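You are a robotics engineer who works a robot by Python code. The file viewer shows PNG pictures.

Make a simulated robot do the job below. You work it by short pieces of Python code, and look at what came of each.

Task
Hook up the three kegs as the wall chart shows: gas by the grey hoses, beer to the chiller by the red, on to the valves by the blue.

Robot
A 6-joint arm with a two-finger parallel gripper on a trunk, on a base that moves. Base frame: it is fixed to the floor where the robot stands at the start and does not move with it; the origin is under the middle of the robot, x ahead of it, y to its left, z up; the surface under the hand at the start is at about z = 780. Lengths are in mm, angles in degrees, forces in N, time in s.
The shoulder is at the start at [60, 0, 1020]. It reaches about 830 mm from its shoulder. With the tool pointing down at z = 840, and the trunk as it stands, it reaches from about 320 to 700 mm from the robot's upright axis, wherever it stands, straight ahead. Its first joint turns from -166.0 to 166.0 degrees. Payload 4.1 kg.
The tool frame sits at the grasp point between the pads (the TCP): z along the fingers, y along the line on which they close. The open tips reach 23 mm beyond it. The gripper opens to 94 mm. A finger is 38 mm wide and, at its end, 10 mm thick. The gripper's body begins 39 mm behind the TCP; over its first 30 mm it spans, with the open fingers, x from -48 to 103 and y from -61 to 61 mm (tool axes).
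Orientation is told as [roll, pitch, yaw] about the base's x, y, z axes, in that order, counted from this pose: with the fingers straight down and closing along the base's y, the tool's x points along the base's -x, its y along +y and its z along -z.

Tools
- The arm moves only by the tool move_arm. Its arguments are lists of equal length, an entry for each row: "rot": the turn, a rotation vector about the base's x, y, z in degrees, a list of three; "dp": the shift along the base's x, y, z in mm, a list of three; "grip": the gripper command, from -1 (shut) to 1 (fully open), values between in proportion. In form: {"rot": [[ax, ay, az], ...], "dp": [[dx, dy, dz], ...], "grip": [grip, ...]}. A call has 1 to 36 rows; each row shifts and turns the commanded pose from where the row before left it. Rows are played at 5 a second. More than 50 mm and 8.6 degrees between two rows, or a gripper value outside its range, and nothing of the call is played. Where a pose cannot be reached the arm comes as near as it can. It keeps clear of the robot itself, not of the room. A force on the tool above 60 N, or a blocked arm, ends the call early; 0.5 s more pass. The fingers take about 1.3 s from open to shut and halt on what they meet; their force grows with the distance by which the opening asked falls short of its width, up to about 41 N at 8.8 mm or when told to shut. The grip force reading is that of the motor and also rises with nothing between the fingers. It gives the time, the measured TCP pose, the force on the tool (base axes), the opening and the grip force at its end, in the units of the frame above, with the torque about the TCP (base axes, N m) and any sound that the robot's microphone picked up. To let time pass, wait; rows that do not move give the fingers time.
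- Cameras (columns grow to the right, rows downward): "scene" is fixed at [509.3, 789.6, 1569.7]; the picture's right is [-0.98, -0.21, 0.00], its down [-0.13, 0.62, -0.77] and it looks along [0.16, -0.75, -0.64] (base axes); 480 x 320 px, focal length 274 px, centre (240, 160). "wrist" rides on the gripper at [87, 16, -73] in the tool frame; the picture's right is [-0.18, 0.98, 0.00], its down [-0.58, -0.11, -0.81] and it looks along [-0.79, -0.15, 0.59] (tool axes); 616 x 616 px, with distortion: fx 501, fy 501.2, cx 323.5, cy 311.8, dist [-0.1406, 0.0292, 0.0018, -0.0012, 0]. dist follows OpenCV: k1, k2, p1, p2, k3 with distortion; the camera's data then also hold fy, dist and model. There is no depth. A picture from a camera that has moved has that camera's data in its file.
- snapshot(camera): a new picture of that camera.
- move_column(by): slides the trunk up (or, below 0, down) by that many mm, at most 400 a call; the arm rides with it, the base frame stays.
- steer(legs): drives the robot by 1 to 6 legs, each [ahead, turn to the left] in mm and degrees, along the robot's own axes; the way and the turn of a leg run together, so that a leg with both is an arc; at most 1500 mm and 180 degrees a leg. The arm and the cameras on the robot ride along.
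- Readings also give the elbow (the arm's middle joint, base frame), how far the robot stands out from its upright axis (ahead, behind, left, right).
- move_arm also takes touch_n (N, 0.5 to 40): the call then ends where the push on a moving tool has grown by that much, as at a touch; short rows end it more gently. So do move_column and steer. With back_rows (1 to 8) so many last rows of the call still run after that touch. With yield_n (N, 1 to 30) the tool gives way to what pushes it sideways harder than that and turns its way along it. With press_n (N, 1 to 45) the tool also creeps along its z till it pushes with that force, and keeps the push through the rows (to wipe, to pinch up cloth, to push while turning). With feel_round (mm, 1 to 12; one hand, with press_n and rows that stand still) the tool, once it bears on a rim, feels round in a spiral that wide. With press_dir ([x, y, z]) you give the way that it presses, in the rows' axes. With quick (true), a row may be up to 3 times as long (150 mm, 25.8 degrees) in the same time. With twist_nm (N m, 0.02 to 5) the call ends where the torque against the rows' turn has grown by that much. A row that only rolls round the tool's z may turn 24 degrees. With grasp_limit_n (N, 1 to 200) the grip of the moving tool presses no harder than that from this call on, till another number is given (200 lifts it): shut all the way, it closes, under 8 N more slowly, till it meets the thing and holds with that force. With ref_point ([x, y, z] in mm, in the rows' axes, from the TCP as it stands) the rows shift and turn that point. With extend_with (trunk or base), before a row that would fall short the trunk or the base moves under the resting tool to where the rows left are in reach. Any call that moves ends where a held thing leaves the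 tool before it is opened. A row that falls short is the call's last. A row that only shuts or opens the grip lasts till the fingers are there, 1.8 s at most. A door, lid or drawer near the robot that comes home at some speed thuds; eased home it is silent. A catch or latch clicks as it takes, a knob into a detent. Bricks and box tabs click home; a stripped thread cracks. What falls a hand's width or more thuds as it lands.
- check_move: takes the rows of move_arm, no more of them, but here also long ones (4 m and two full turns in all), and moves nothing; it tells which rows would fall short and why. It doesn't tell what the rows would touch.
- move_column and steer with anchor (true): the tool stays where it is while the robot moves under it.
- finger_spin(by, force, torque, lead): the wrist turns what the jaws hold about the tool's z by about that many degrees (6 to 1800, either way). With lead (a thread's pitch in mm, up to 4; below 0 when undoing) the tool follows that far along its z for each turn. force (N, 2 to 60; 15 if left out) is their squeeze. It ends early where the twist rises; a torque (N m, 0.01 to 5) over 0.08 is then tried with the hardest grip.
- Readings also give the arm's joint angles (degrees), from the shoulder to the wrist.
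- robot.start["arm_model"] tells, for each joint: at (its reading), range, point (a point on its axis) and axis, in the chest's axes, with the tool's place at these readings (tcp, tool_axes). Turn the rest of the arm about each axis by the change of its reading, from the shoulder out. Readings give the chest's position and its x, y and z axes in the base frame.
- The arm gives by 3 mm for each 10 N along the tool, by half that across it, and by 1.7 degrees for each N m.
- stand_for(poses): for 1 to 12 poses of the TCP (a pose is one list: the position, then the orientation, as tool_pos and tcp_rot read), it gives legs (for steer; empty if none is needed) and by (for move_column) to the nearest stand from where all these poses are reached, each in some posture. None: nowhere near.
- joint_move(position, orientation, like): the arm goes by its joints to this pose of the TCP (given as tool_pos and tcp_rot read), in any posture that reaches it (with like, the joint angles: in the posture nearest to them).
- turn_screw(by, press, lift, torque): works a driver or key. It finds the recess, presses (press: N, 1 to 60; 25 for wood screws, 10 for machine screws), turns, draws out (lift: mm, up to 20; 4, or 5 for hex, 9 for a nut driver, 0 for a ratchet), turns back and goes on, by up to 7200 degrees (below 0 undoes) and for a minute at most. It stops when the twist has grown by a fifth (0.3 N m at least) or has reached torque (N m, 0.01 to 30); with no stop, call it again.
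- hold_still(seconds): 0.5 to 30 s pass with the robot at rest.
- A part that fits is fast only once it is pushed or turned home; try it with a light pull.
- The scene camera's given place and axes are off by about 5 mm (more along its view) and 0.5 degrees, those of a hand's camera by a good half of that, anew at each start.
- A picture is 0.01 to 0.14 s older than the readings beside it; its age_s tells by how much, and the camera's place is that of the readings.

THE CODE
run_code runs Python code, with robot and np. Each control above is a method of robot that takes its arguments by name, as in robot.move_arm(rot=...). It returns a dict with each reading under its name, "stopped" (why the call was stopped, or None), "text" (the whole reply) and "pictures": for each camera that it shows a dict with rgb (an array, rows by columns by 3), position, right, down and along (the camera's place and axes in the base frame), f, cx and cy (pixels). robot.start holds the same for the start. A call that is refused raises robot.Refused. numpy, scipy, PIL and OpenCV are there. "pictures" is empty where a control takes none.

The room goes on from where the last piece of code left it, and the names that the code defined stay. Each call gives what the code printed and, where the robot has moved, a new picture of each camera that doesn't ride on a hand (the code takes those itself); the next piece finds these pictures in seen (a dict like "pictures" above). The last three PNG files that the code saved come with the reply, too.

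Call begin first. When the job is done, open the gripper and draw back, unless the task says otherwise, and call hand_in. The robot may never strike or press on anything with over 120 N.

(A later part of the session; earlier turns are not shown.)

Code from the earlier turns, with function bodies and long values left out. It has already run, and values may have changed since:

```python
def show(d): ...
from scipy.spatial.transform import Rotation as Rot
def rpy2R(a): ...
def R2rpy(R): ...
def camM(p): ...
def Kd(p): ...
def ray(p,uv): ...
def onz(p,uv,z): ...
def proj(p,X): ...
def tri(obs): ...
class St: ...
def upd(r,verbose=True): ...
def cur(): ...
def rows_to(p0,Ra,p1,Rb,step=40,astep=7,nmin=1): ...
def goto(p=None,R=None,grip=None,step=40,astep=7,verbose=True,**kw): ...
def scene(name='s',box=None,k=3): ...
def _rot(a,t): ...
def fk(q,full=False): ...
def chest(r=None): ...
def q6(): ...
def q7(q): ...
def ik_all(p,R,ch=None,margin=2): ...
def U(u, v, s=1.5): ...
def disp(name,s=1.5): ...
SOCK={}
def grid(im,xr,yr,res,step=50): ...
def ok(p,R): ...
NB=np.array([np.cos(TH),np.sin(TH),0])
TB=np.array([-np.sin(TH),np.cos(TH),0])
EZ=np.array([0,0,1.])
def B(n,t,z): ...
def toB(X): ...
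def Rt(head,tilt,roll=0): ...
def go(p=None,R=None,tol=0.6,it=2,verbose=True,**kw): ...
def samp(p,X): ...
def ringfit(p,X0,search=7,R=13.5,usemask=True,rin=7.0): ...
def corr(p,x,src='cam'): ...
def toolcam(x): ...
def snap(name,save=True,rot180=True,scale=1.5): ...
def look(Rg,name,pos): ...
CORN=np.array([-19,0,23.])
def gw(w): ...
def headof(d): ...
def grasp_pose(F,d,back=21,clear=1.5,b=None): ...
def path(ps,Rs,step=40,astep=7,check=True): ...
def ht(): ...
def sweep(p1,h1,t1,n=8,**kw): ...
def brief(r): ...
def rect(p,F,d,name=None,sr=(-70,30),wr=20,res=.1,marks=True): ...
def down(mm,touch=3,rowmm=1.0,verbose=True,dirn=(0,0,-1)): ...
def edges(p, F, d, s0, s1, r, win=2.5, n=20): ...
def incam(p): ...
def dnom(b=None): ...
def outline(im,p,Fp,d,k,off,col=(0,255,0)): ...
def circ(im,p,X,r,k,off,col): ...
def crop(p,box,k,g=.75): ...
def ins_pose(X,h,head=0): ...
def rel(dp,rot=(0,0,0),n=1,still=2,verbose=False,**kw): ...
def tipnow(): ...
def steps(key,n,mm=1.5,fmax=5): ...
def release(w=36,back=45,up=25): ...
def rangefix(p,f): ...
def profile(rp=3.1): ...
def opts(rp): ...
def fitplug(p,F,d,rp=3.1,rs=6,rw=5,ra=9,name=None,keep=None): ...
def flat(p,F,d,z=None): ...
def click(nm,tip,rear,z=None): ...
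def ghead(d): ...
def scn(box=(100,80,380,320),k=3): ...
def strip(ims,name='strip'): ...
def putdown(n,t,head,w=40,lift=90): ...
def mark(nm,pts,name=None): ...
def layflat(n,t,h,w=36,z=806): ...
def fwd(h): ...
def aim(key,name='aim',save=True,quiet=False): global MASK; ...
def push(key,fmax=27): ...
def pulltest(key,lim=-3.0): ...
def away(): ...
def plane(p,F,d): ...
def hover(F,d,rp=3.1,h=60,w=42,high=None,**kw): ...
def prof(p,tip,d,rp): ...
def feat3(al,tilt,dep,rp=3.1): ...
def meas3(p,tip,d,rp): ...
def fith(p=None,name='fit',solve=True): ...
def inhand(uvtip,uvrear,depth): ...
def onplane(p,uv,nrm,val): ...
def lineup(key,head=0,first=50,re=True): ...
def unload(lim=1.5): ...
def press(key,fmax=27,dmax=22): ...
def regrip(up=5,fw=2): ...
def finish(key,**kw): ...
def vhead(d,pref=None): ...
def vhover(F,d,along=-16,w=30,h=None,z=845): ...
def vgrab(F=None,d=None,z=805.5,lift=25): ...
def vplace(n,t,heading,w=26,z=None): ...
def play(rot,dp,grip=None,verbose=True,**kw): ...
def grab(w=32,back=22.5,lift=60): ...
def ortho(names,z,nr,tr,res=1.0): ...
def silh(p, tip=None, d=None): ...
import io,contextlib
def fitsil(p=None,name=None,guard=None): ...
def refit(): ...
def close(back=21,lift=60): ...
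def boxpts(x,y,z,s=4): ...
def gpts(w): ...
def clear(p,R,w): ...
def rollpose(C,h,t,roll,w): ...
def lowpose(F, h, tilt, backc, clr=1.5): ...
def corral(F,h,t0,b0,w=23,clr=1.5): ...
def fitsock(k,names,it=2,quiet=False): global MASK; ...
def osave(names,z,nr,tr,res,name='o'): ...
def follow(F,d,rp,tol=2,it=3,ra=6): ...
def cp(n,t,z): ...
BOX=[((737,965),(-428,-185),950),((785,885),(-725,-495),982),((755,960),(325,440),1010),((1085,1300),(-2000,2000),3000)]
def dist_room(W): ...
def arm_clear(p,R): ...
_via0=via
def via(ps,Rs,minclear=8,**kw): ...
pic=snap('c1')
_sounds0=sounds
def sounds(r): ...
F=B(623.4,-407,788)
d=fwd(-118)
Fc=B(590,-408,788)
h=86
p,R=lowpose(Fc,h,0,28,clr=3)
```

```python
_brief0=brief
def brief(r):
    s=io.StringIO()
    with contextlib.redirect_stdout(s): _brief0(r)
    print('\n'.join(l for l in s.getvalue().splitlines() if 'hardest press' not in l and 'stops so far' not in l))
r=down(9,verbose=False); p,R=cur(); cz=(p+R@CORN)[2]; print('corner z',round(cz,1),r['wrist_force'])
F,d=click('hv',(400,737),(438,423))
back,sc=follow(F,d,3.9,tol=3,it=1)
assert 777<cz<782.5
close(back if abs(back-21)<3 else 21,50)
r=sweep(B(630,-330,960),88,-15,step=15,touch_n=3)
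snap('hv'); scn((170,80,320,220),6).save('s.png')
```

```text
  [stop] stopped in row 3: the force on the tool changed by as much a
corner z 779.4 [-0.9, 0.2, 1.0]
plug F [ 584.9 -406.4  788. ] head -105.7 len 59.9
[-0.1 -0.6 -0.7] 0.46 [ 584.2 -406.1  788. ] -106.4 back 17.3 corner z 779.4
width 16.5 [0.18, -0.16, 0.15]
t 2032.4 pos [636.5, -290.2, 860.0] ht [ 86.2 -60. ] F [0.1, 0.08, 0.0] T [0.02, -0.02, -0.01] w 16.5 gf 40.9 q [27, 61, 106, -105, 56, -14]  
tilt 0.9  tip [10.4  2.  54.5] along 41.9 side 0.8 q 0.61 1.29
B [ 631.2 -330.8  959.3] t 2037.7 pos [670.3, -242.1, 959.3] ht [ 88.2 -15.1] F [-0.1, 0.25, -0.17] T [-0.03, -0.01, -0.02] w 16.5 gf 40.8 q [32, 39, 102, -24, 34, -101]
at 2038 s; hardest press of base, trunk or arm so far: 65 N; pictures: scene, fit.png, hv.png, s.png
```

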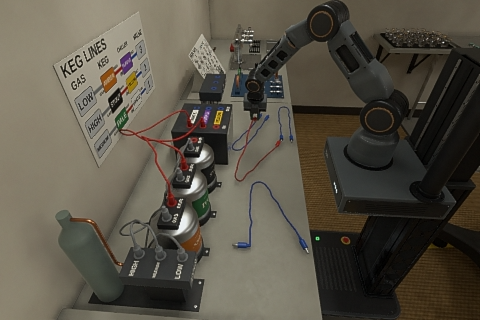

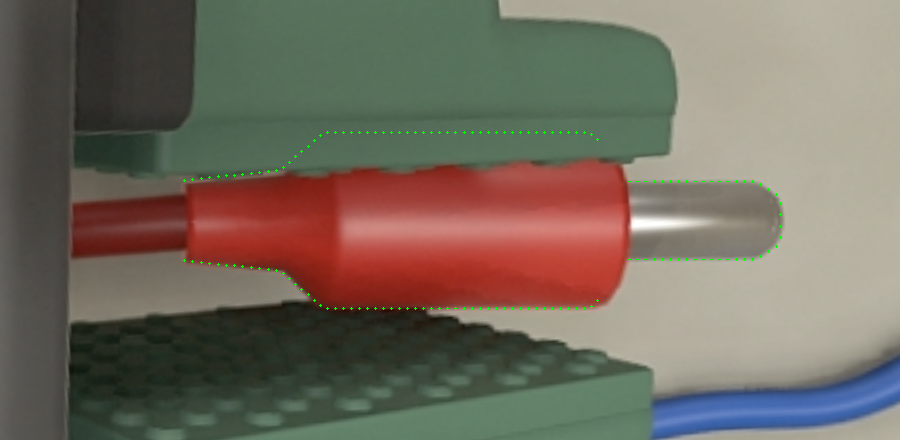

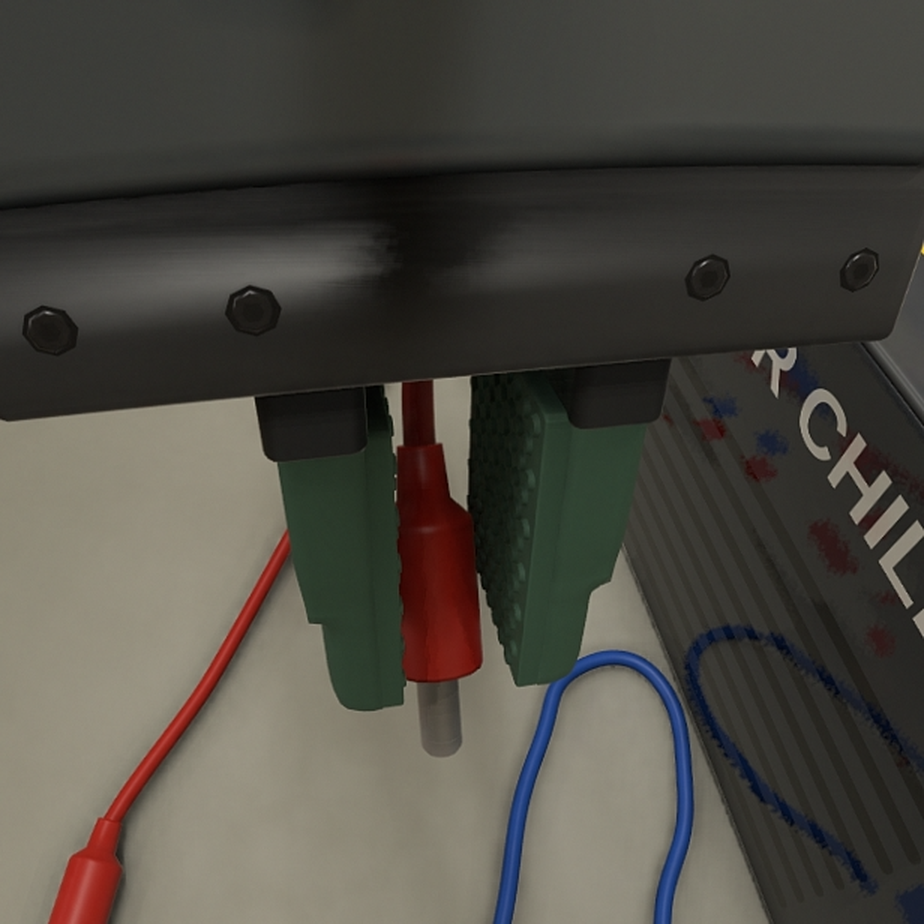

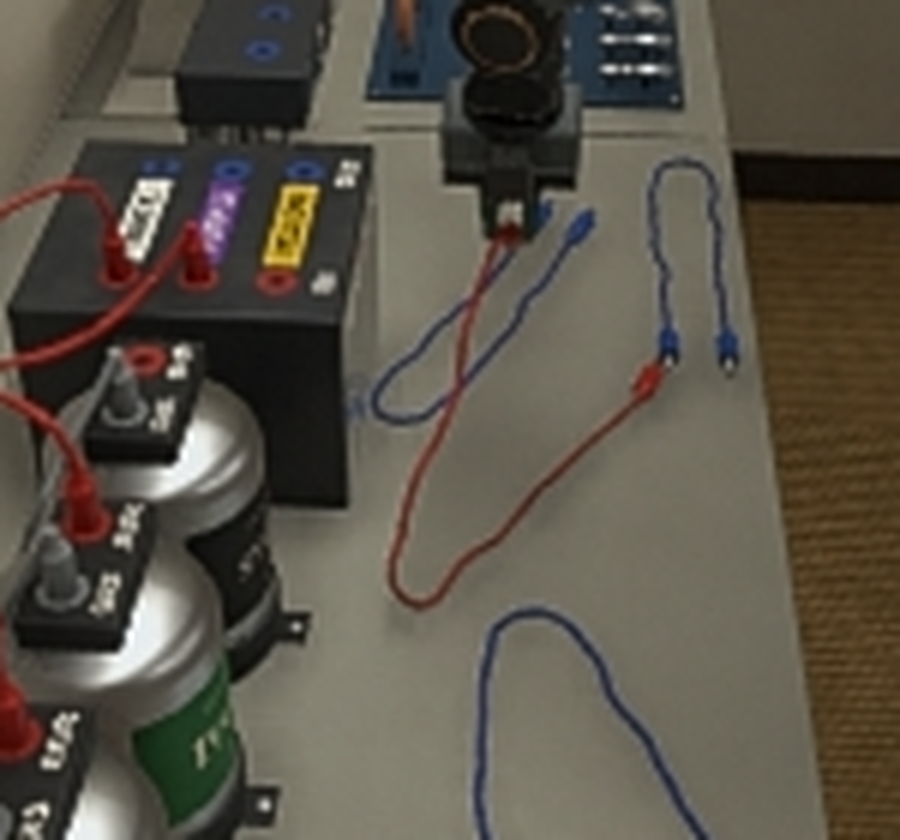

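```python
r=sweep(B(680,-270,1060),92,25,step=15,touch_n=3)
a=scn((150,70,320,220),4)
if not r['stopped']: r=via(*zip(ins_pose(SOCK['Y_in'],60,95)),step=12,touch_n=3)
b=scn((150,70,320,220),4); strip([a,b]); snap('hv')
```

```text
B [ 680.2 -269.7 1061.7] t 2043.7 pos [710.5, -174.9, 1061.7] ht [91.9 24.9] F [-0.62, 0.03, 0.08] T [-0.01, -0.03, 0.03] w 16.5 gf 41.0 q [35, 40, 81, 20, 75, -135]  
B [ 790.7 -249.5 1059.6] t 2049.7 pos [817.2, -139.9, 1059.6] ht [95.1 31.1] F [0.17, 0.33, -0.27] T [-0.04, -0.06, -0.03] w 16.5 gf 41.0 q [28, 64, 40, 26, 94, -126]
at 2050 s; hardest press of base, trunk or arm so far: 65 N; pictures: scene, strip.png, hv.png
```

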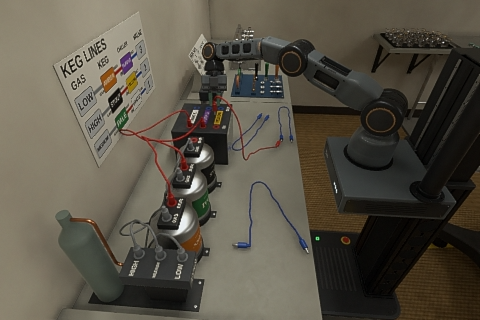

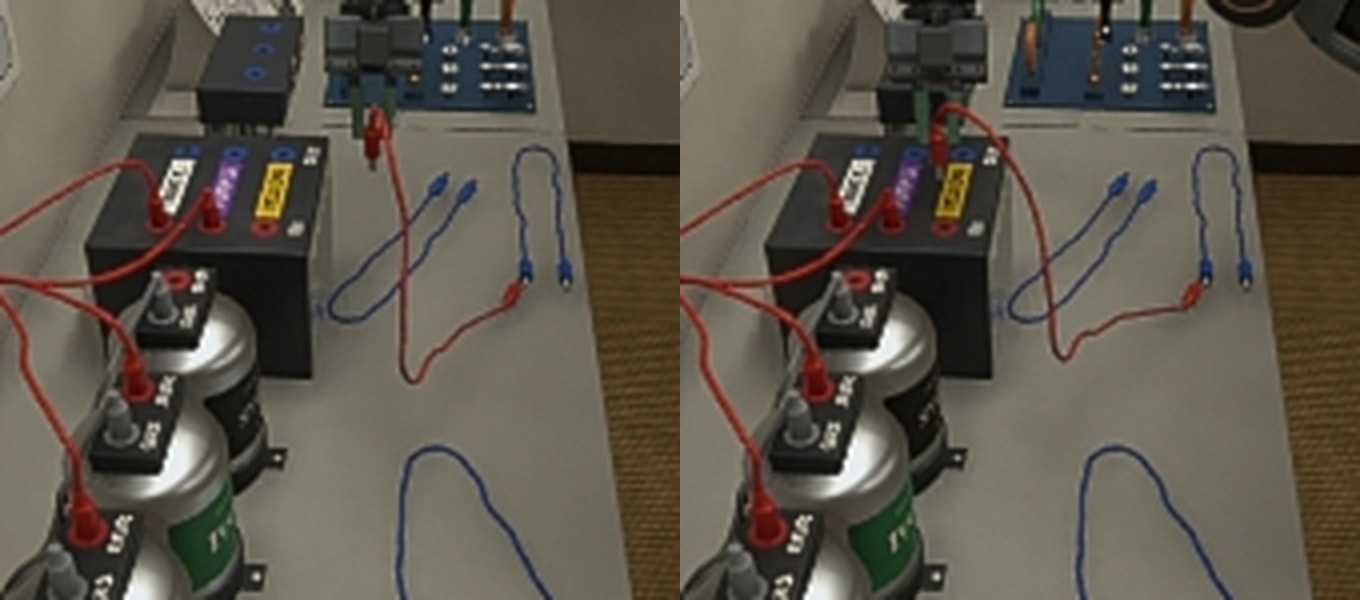

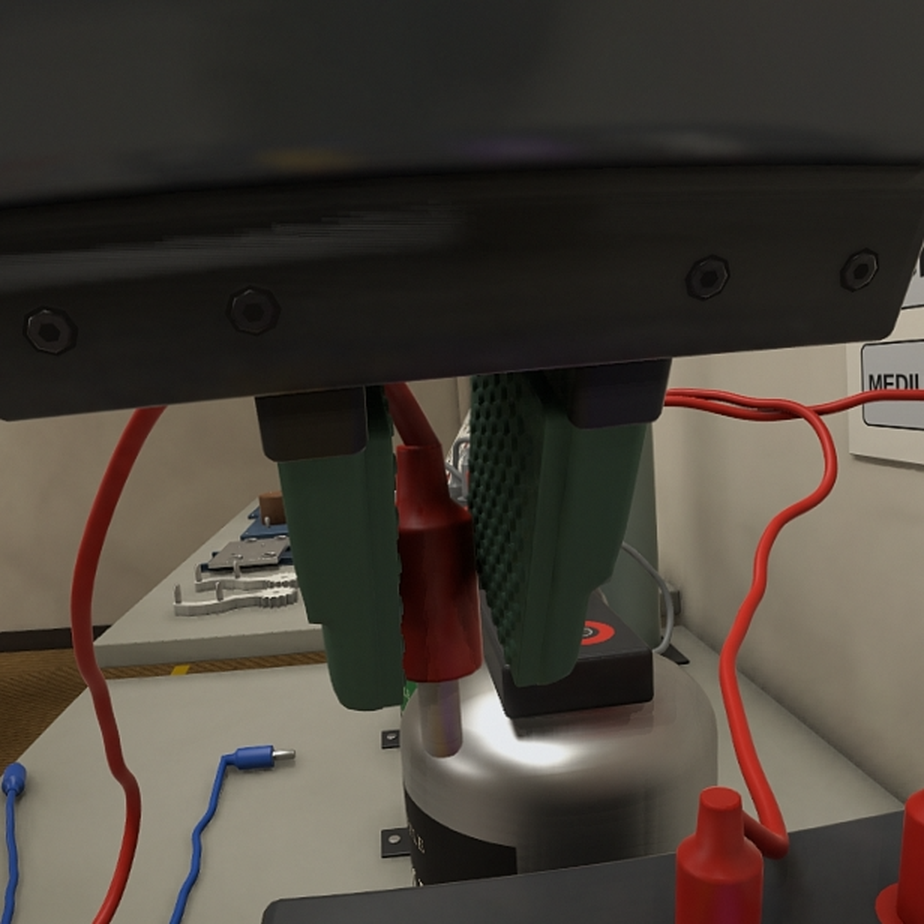

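```python
lineup('Y_in',head=95)
```

```text
tilt 1.7  tip [11.   2.  54.2] along 42.0 side 0.8 q 0.74 1.09
ring (array([ 786.3, -231.2,  949. ]), 'R 13.20 sc 0.86 n 72') tip-socket [ 1.1 -0.2 19.9] dir [ 0.  -0.3]
ring (array([ 787.4, -231.5,  950.1]), 'R 13.36 sc 0.83 n 72') tip-socket [-0.6  0.4 11. ] dir [ 0.1 -0.3]
ring (array([ 787.8, -232.6,  949.3]), 'R 13.23 sc 0.79 n 67') tip-socket [0.3 0.3 5.5] dir [ 0.1 -0.2]
at 2055 s; hardest press of base, trunk or arm so far: 65 N; pictures: scene, aim.png
```

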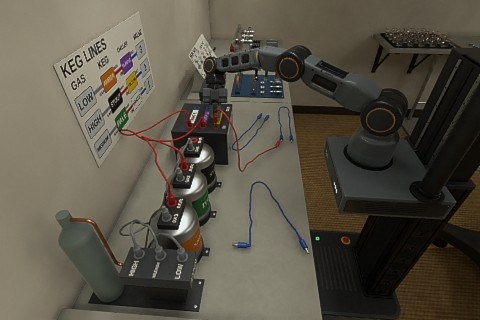

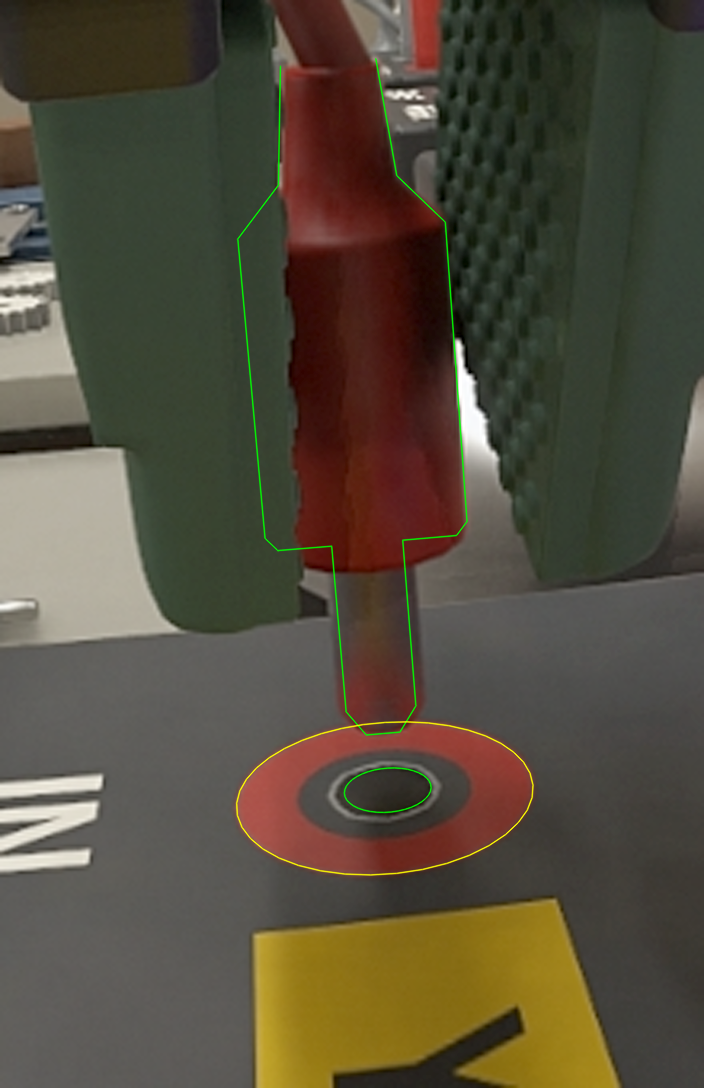

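```python
print(finish('Y_in',w=30)); scn((150,70,320,220),6).save('s.png')
```

```text
ring (array([ 787.7, -232. ,  948.9]), 'R 13.16 sc 0.73 n 61') tip-socket [-0.5  0.2  3. ] dir [ 0.1 -0.2]
-0.1:[0, 0, 0] 2.2:[0, 0, -1] 1.5:[0, -1, 1] 4.1:[0, -2, 0] 7.3:[1, -1, 1] 6.8:[0, 0, 3] 9.5:[2, 0, 3] 12.7:[1, 0, 3] 12.7:[0, 0, 6] 13.9:[0, 0, 8] 15.5:[-1, 0, 10] 14.8:[0, 0, 13] 18.7:[1, 0, 10]['heard: snap']
SNAP
home 19.2 [0.89, -0.99, 12.19] []
pull 0.1:0.6 -0.0:-2.2 -0.3:-5.4
t 2075.4 pos [822.8, -176.2, 1003.4] ht [94.6 31.4] F [0.3, -0.5, -0.7] T [0.01, 0.0, 0.01] w 29.5 gf 0.1 q [31, 85, 6, 26, 106, -123]  
   >> out of reach, approached as far as the arm can: row 6 (row 6: the arm is stretched; short by 10.0 mm and 0.0 degrees)
True
at 2075 s; hardest press of base, trunk or arm so far: 65 N; pictures: scene, done.png, s.png
```

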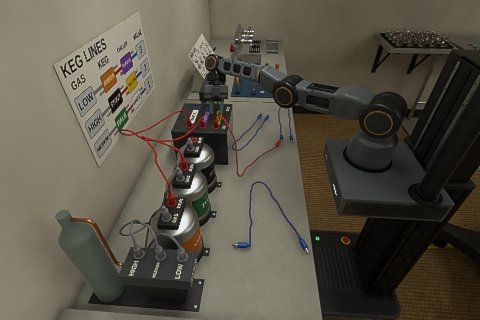

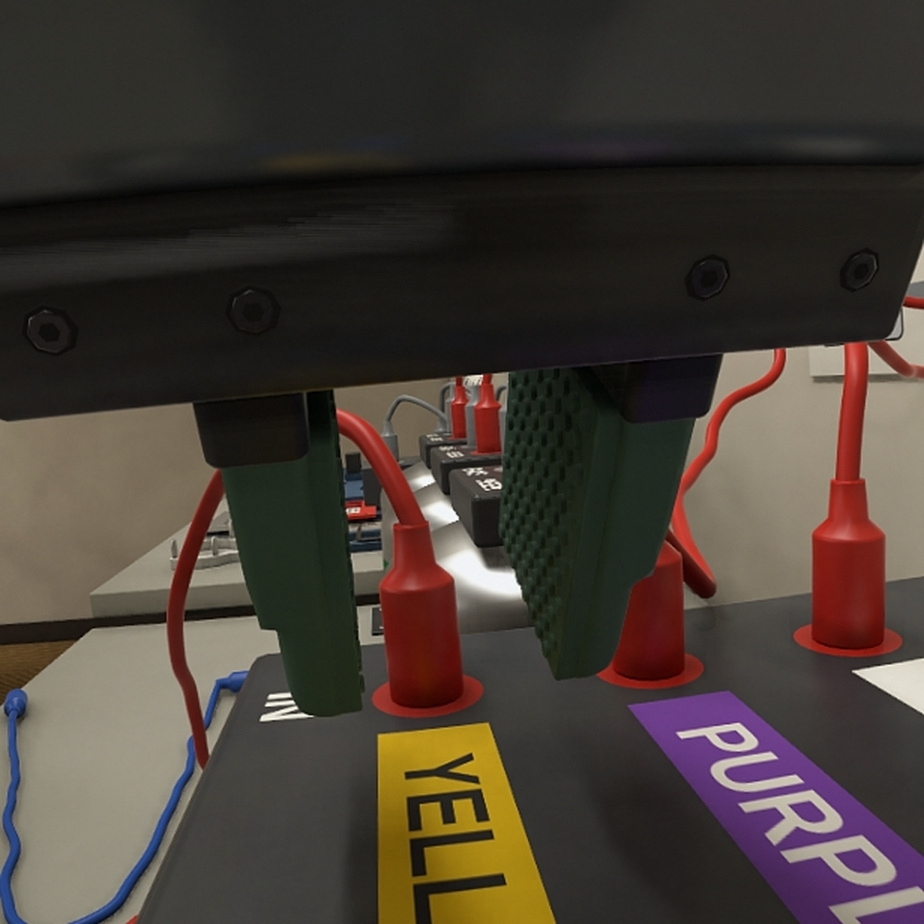

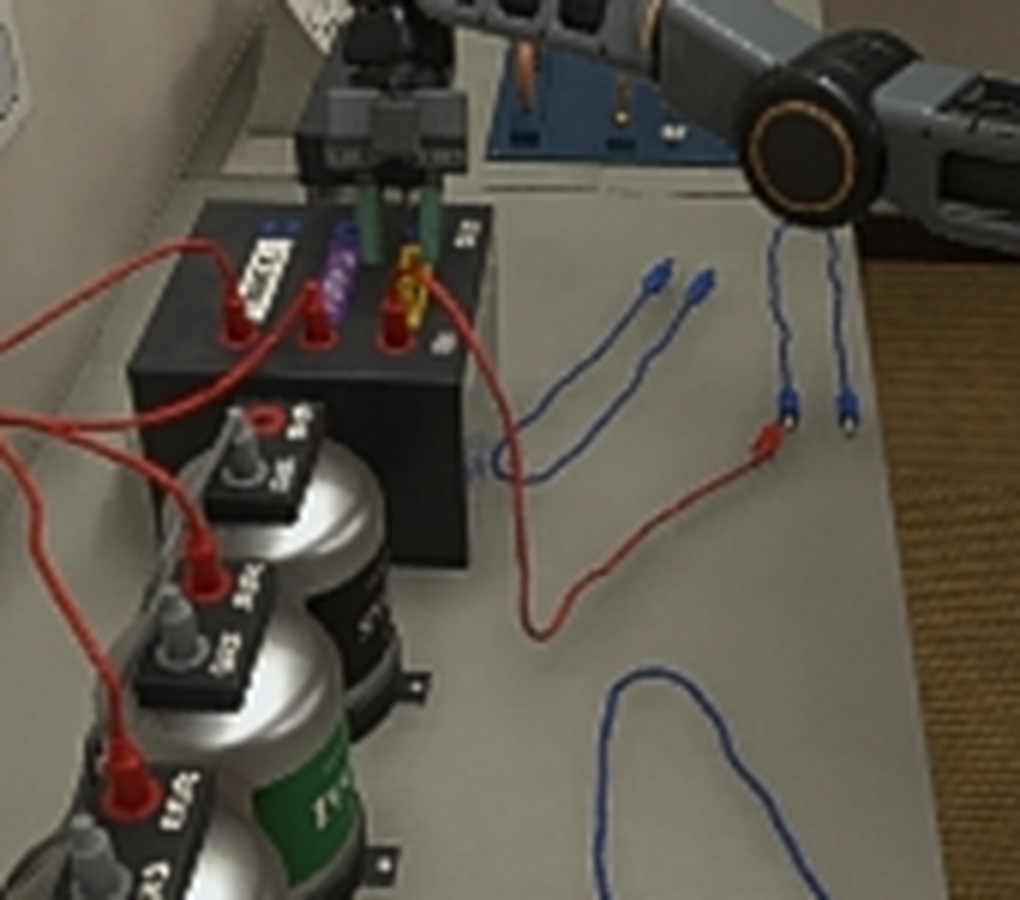

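```python
r=rel(-20*NB+12*EZ,n=3,verbose=True)
r=rel(-40*NB+60*EZ,n=5,verbose=True)
sweep(B(620,-340,1060),75,0,step=25,grip=1,verbose=False)
sweep(B(540,-330,930),72,-45,step=20,grip=1); snap('b2')
```

```text
t 2076.4 pos [803.2, -180.1, 1014.7] ht [94.6 31.4] F [-0.54, 0.33, -0.12] T [0.0, 0.02, -0.01] w 29.5 gf 0.0 q [32, 67, 40, 25, 93, -130]  
t 2078.2 pos [761.7, -186.0, 1075.6] ht [94.6 31.4] F [-0.21, 0.14, 0.48] T [0.01, 0.02, 0.0] w 29.5 gf 0.0 q [34, 53, 57, 24, 91, -134]  
B [ 541.9 -332.5  930. ] t 2082.5 pos [582.0, -255.9, 930.0] ht [ 71.8 -45.1] F [-0.37, 0.01, 0.01] T [-0.01, 0.01, -0.03] w 94.4 gf 0.0 q [27, 42, 119, -80, 45, -27]
at 2083 s; hardest press of base, trunk or arm so far: 65 N; pictures: scene, b2.png
```

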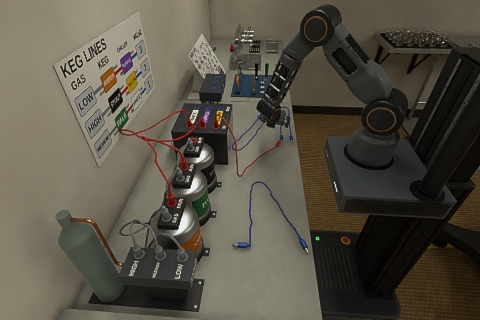

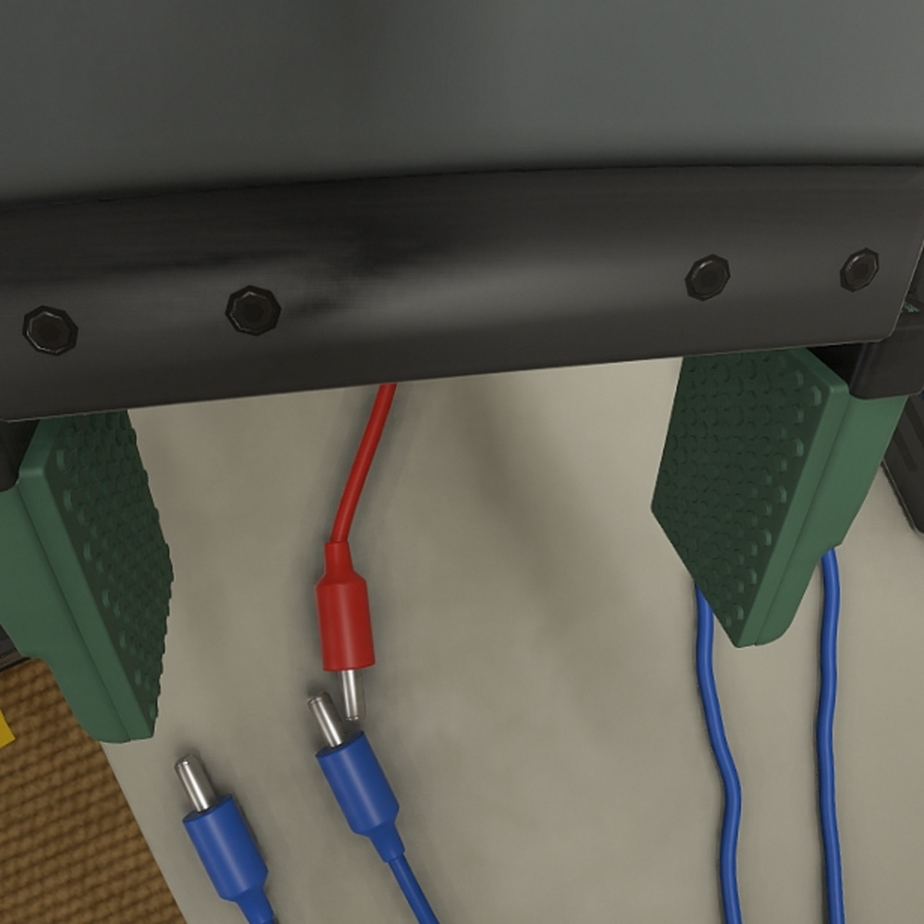

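```python
F,d=click('b2',(354,719),(336,544))
hover(F,d,rp=3.9,w=32)
grab(w=30,back=21)
```

```text
plug F [ 511.4 -364.7  788. ] head -109.1 len 58.2
fit [ 0.9 -0.2  0.6] 0.423 [ 511.  -365.6  788. ] -108.5
fit [-0.2  0.4  0.1] 0.445
  [stop] stopped in row 11: the force on the tool changed by as much 
corner z 779.8 F [-0.6, 0.4, 0.8]
width 16.5 [0.1, 0.32, 0.22]
t 2094.3 pos [564.2, -261.5, 870.6] ht [ 71.6 -60.1] F [-0.31, -0.12, 0.26] T [0.0, 0.01, -0.02] w 16.5 gf 41.2 q [24, 58, 114, -92, 60, -9]  
tilt 0.9  tip [ 8.3  1.1 51. ] along 37.9 side -0.5 q 0.74 1.27
at 2094 s; hardest press of base, trunk or arm so far: 65 N; pictures: scene, hv.png, fit.png
```

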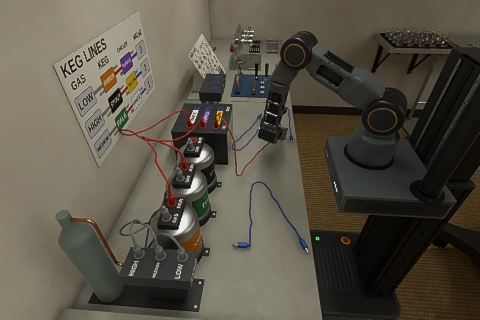

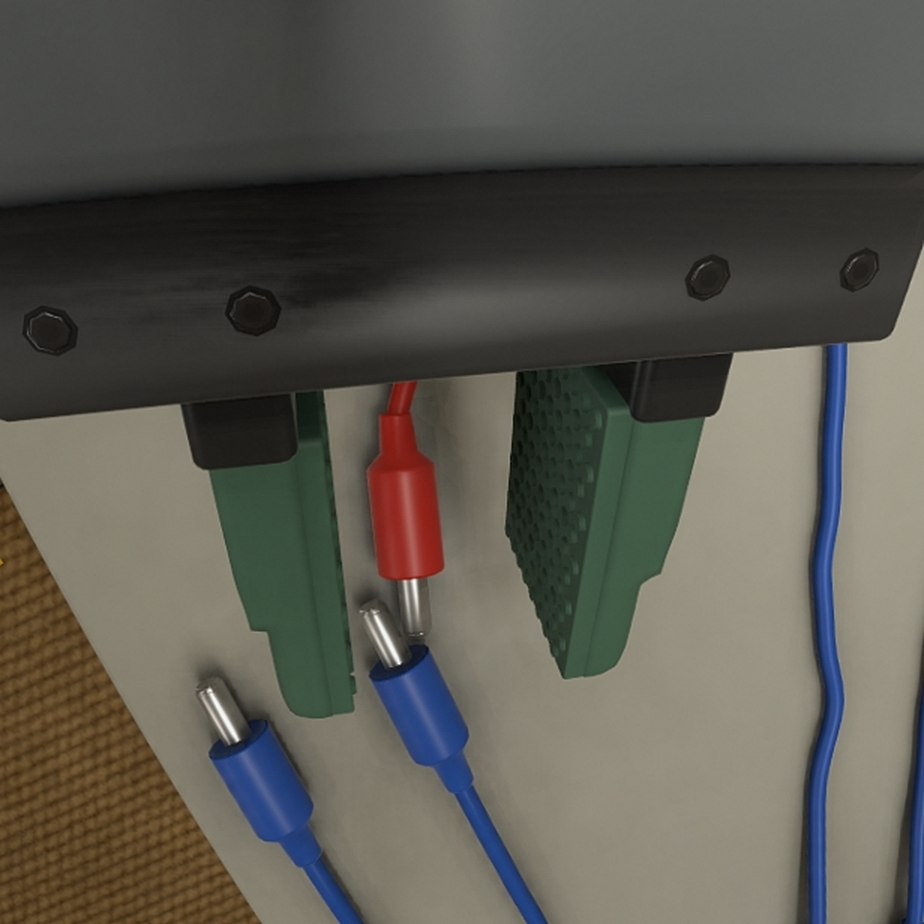

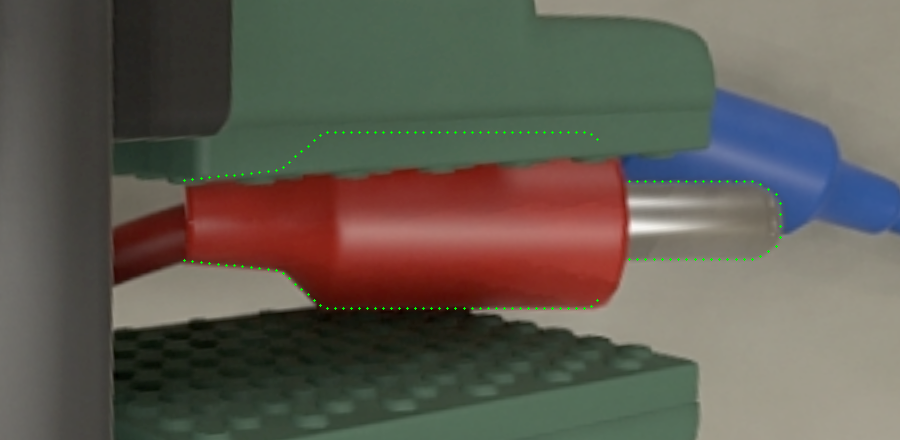

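```python
r=sweep(B(560,-280,1080),50,-15,step=20,touch_n=3)
a=scn((100,20,340,240),2)
if not r['stopped']: r=sweep(B(660,-150,1280),15,25,step=20,touch_n=3)
b=scn((100,20,340,240),2)
if not r['stopped']: r=sweep(B(830,-90,1170),0,30,step=15,touch_n=3)
c=scn((100,20,340,240),2); strip([a,b,c]); snap('hv')
```

```text
B [ 560.3 -279.5 1078.2] t 2103.7 pos [593.1, -200.9, 1078.2] ht [ 50.1 -14.9] F [-0.02, 0.22, 0.07] T [0.04, -0.03, -0.02] w 16.5 gf 41.2 q [30, 17, 114, -19, 53, -69]  
B [ 659.4 -151.9 1280.1] t 2114.7 pos [673.9, -61.0, 1280.1] ht [14.9 24.7] F [-0.07, 0.08, -0.42] T [-0.03, 0.02, 0.03] w 16.5 gf 41.0 q [21, 0, 101, 16, 60, -41]  
B [ 829.8  -87.7 1170.9] t 2124.7 pos [834.0, 25.7, 1170.9] ht [-0.1 30.3] F [-0.24, -0.49, 0.15] T [-0.02, 0.0, 0.03] w 16.5 gf 41.0 q [6, 27, 84, 4, 38, -8]
at 2125 s; hardest press of base, trunk or arm so far: 65 N; pictures: scene, strip.png, hv.png
```

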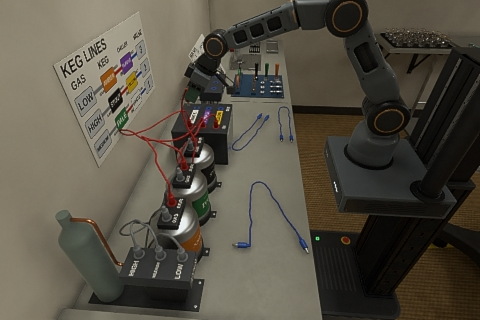

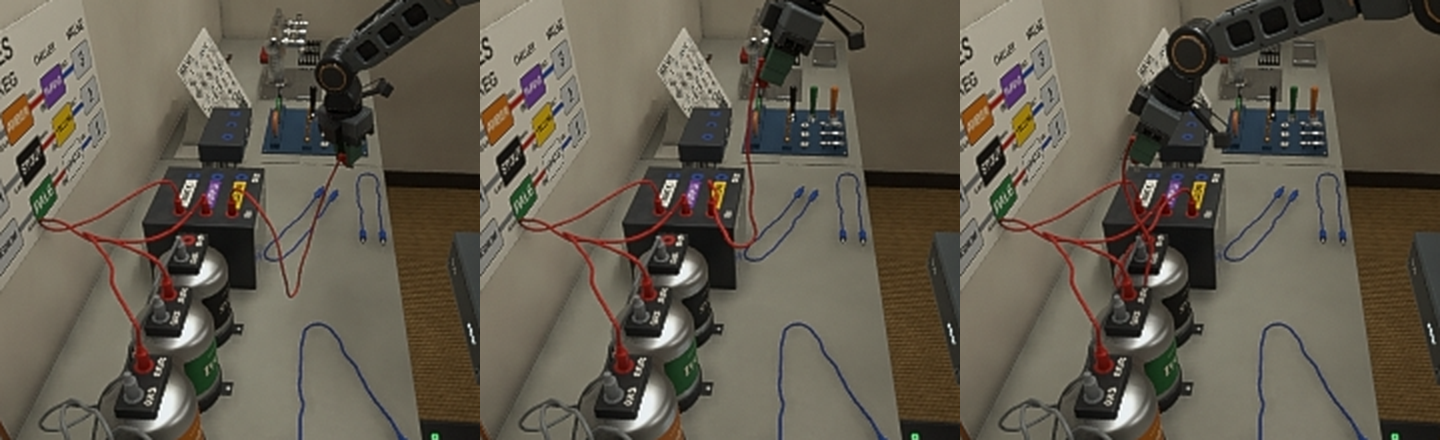

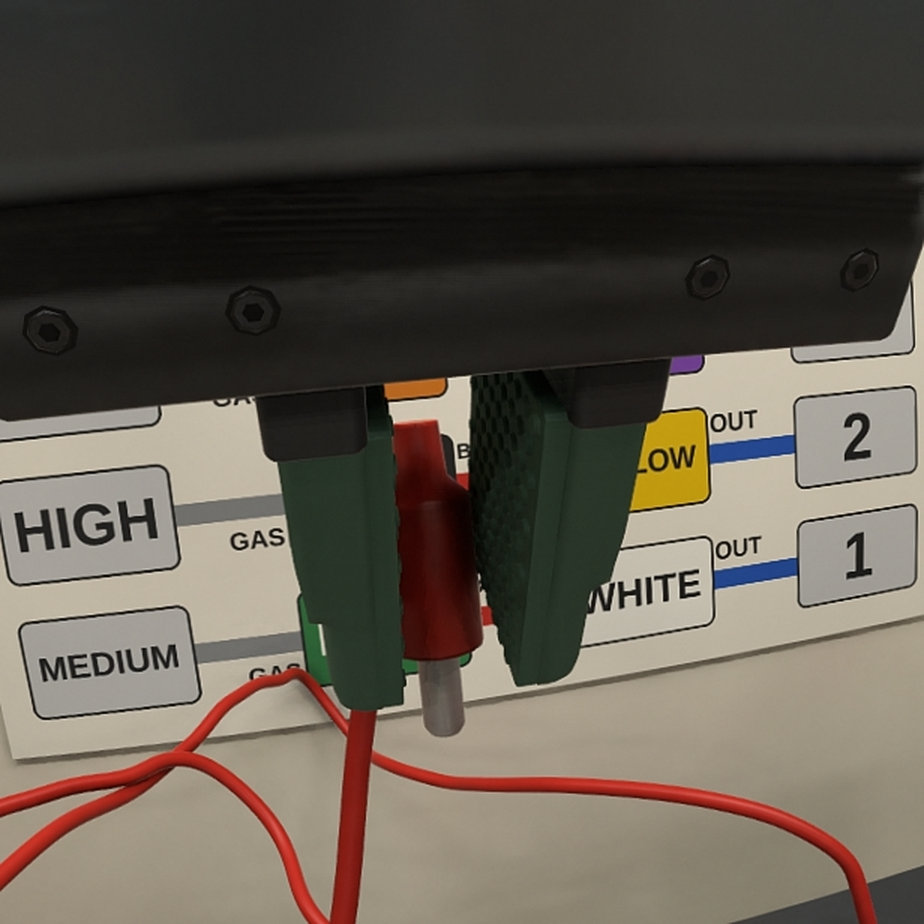

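```python
r=sweep(B(815,-90,1130),0,0,step=15,touch_n=3); snap('hv')
scn((130,60,290,210),6).save('s.png')
```

```text
B [ 814.4  -88.4 1130.3] t 2127.1 pos [818.9, 22.9, 1130.3] ht [-0.1  0. ] F [-0.21, -0.19, 0.24] T [-0.01, 0.01, 0.02] w 16.5 gf 40.5 q [5, 43, 61, 0, 76, -5]
at 2127 s; hardest press of base, trunk or arm so far: 65 N; pictures: scene, hv.png, s.png
```

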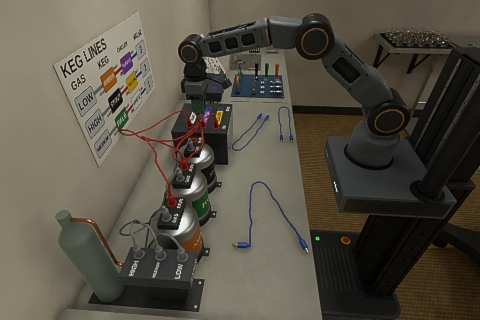

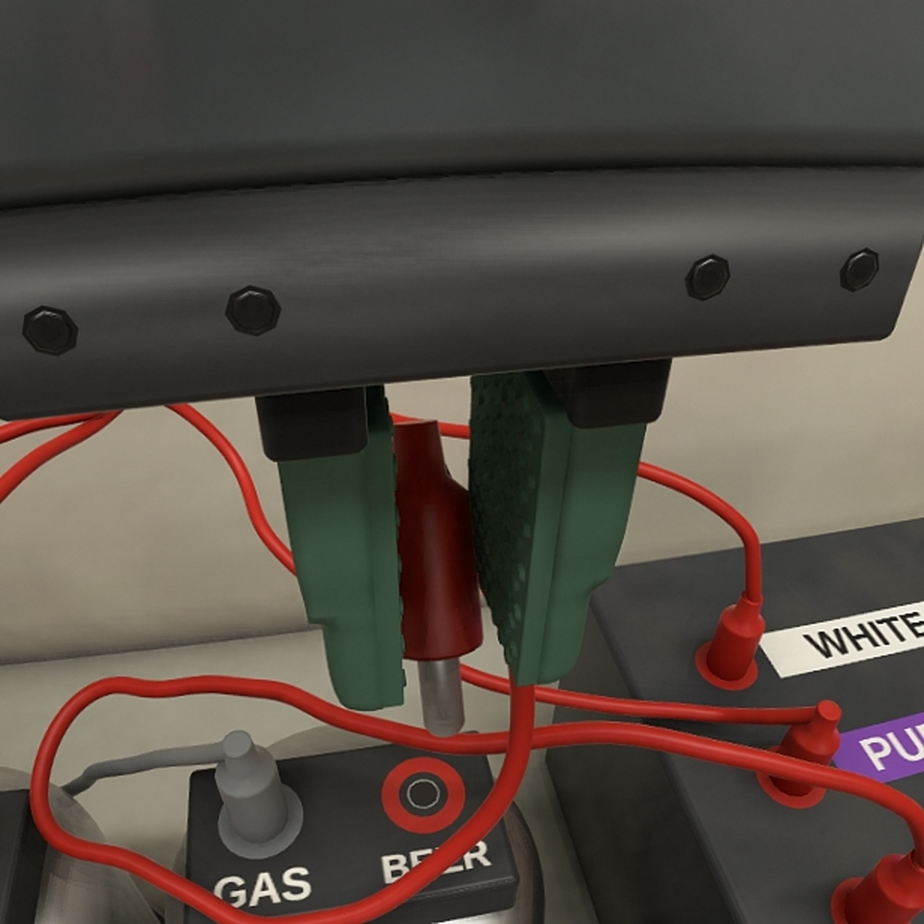

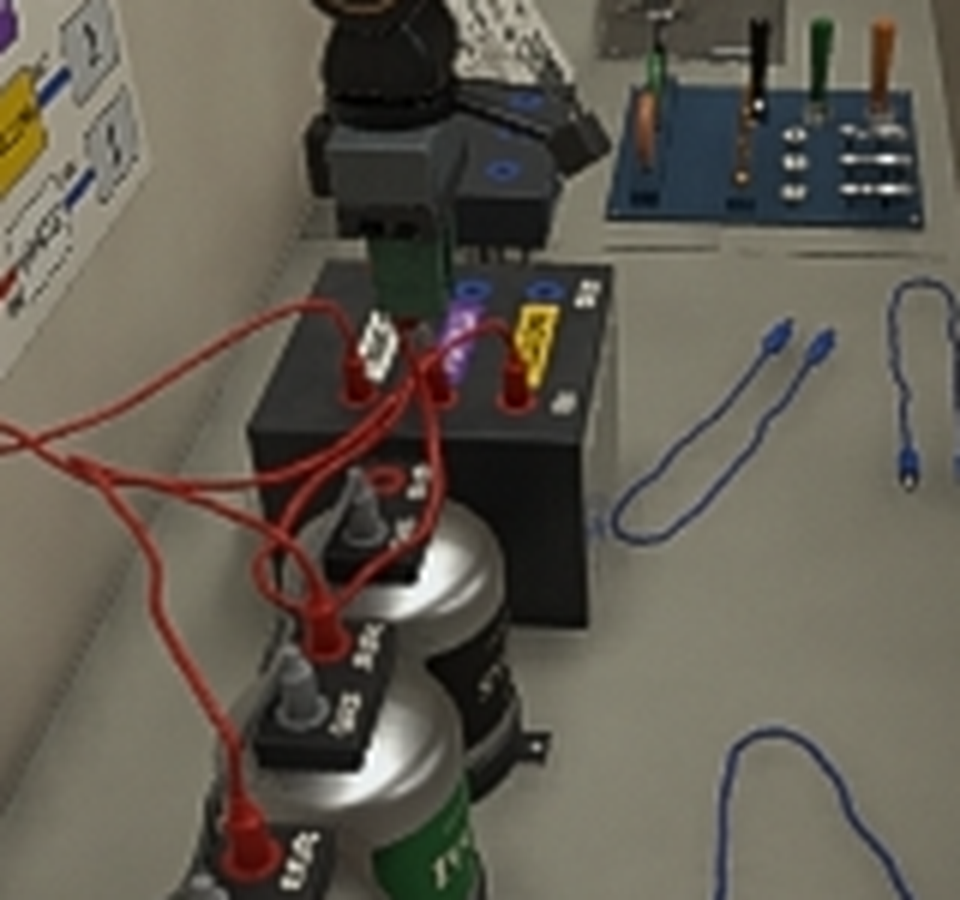

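```python
r=sweep(B(800,-100,1300),0,30,step=15,touch_n=3)
if not r['stopped']: r=sweep(B(640,-140,1290),30,25,step=15,touch_n=3)
a=scn((130,20,330,240),2)
if not r['stopped']: r=sweep(B(620,-110,1090),80,28,step=15,touch_n=3)
b=scn((130,20,330,240),2)
if not r['stopped']: r=sweep(B(740,-105,1075),90,30,step=12,touch_n=3)
c=scn((130,20,330,240),2); strip([a,b,c]); snap('hv')
```

```text
B [ 800.6  -99.6 1299.4] t 2134.5 pos [806.7, 10.0, 1299.4] ht [ 0.2 29.9] F [0.46, -0.1, -0.74] T [0.0, 0.05, -0.01] w 16.5 gf 40.6 q [7, 19, 75, 5, 57, -9]  
B [ 638.4 -141.4 1287.6] t 2142.2 pos [651.7, -53.4, 1287.6] ht [30.  25.3] F [0.06, -0.25, -0.07] T [-0.02, 0.02, 0.0] w 16.5 gf 40.8 q [23, -2, 102, 22, 66, -59]  
B [ 620.5 -110.3 1090.9] t 2151.0 pos [629.7, -25.1, 1090.9] ht [79.9 27.6] F [-0.09, 0.38, -0.19] T [-0.03, -0.01, 0.02] w 16.5 gf 41.0 q [23, 16, 116, 32, 59, -122]  
B [ 741.9 -105.  1074.1] t 2156.4 pos [749.3, -3.3, 1074.1] ht [89.9 30.2] F [-0.5, -0.28, 0.05] T [0.01, 0.01, -0.01] w 16.5 gf 40.9 q [17, 38, 84, 31, 71, -121]
at 2156 s; hardest press of base, trunk or arm so far: 65 N; pictures: scene, strip.png, hv.png
```

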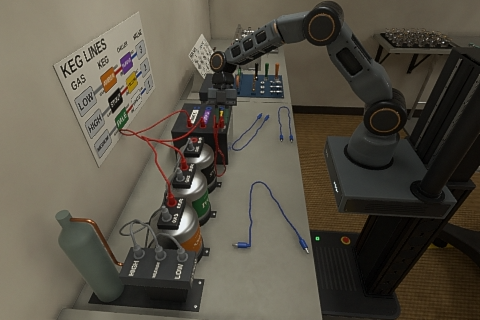

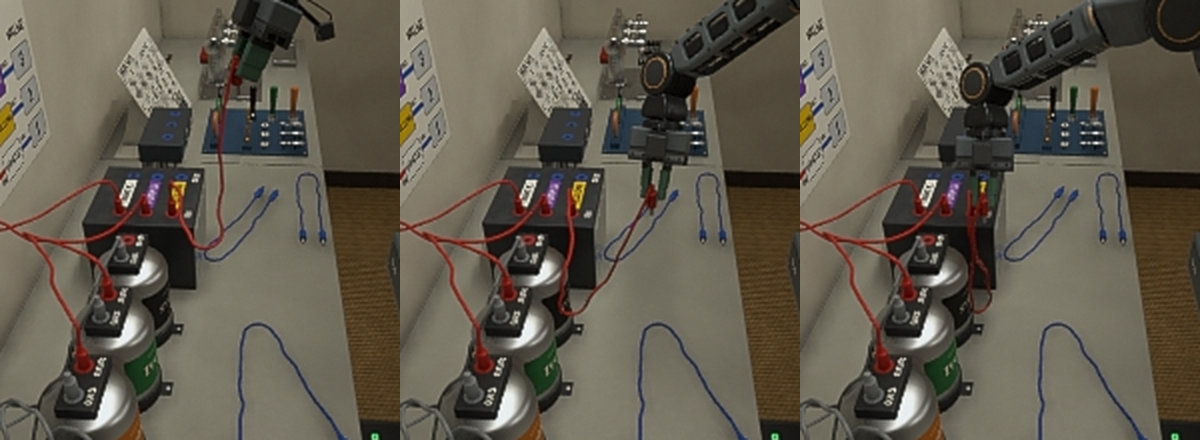

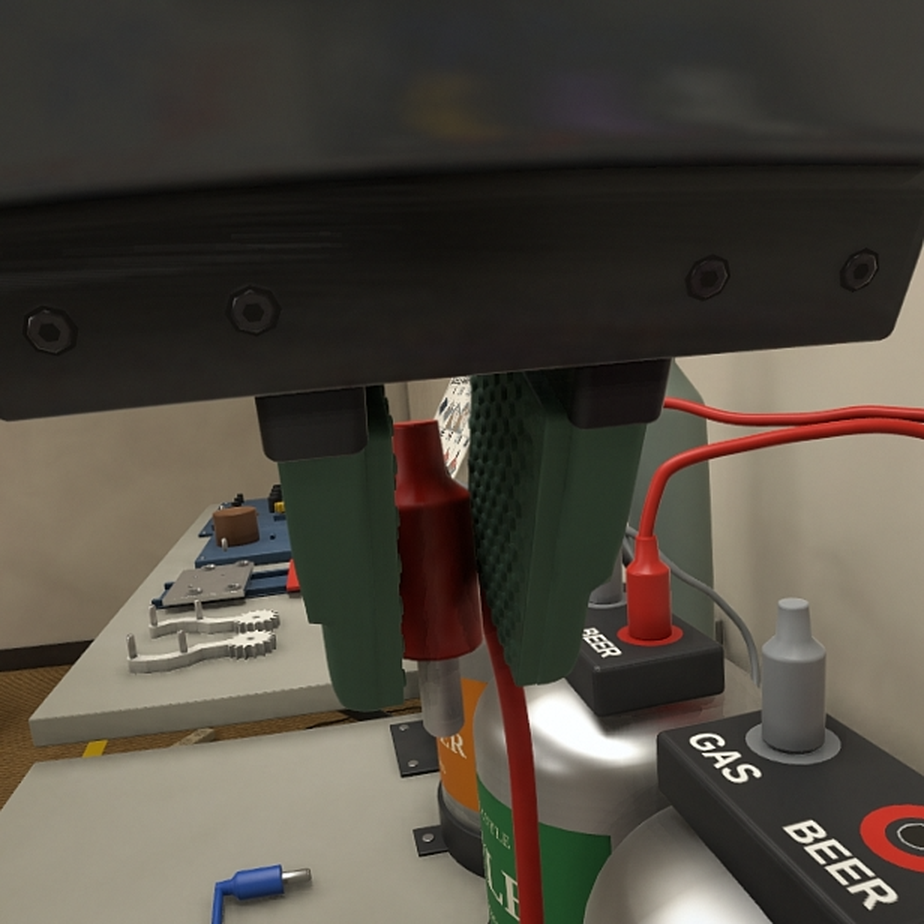

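```python
r=via(*zip(ins_pose(SOCK['S_beer'],42,90)),step=8,touch_n=3)
snap('hv')
if not r['stopped']: lineup('S_beer',head=90,first=0)
scn((130,60,290,210),6).save('s.png')
```

```text
B [ 851.2 -109.3 1069.5] t 2161.3 pos [858.2, 7.2, 1069.5] ht [90.2 30.8] F [0.29, 0.02, -0.71] T [-0.01, 0.01, -0.01] w 16.5 gf 41.1 q [15, 63, 40, 30, 86, -109]  
tilt 1.3  tip [ 8.7  1.1 51. ] along 38.1 side -0.5 q 0.62 1.05
ring (array([848.4, -91.3, 979. ]), 'R 13.29 sc 0.82 n 72') tip-socket [ 0.2 -0.2 19.1] dir [-0.3  0.1]
ring (array([848.1, -91.9, 978.6]), 'R 13.23 sc 0.79 n 72') tip-socket [ 0.2  0.2 10.7] dir [-0.3  0.1]
ring (array([847.6, -90.7, 978.9]), 'R 13.28 sc 0.74 n 61') tip-socket [-0.   0.6  5.6] dir [-0.2  0. ]
at 2165 s; hardest press of base, trunk or arm so far: 65 N; pictures: scene, hv.png, aim.png, s.png
```

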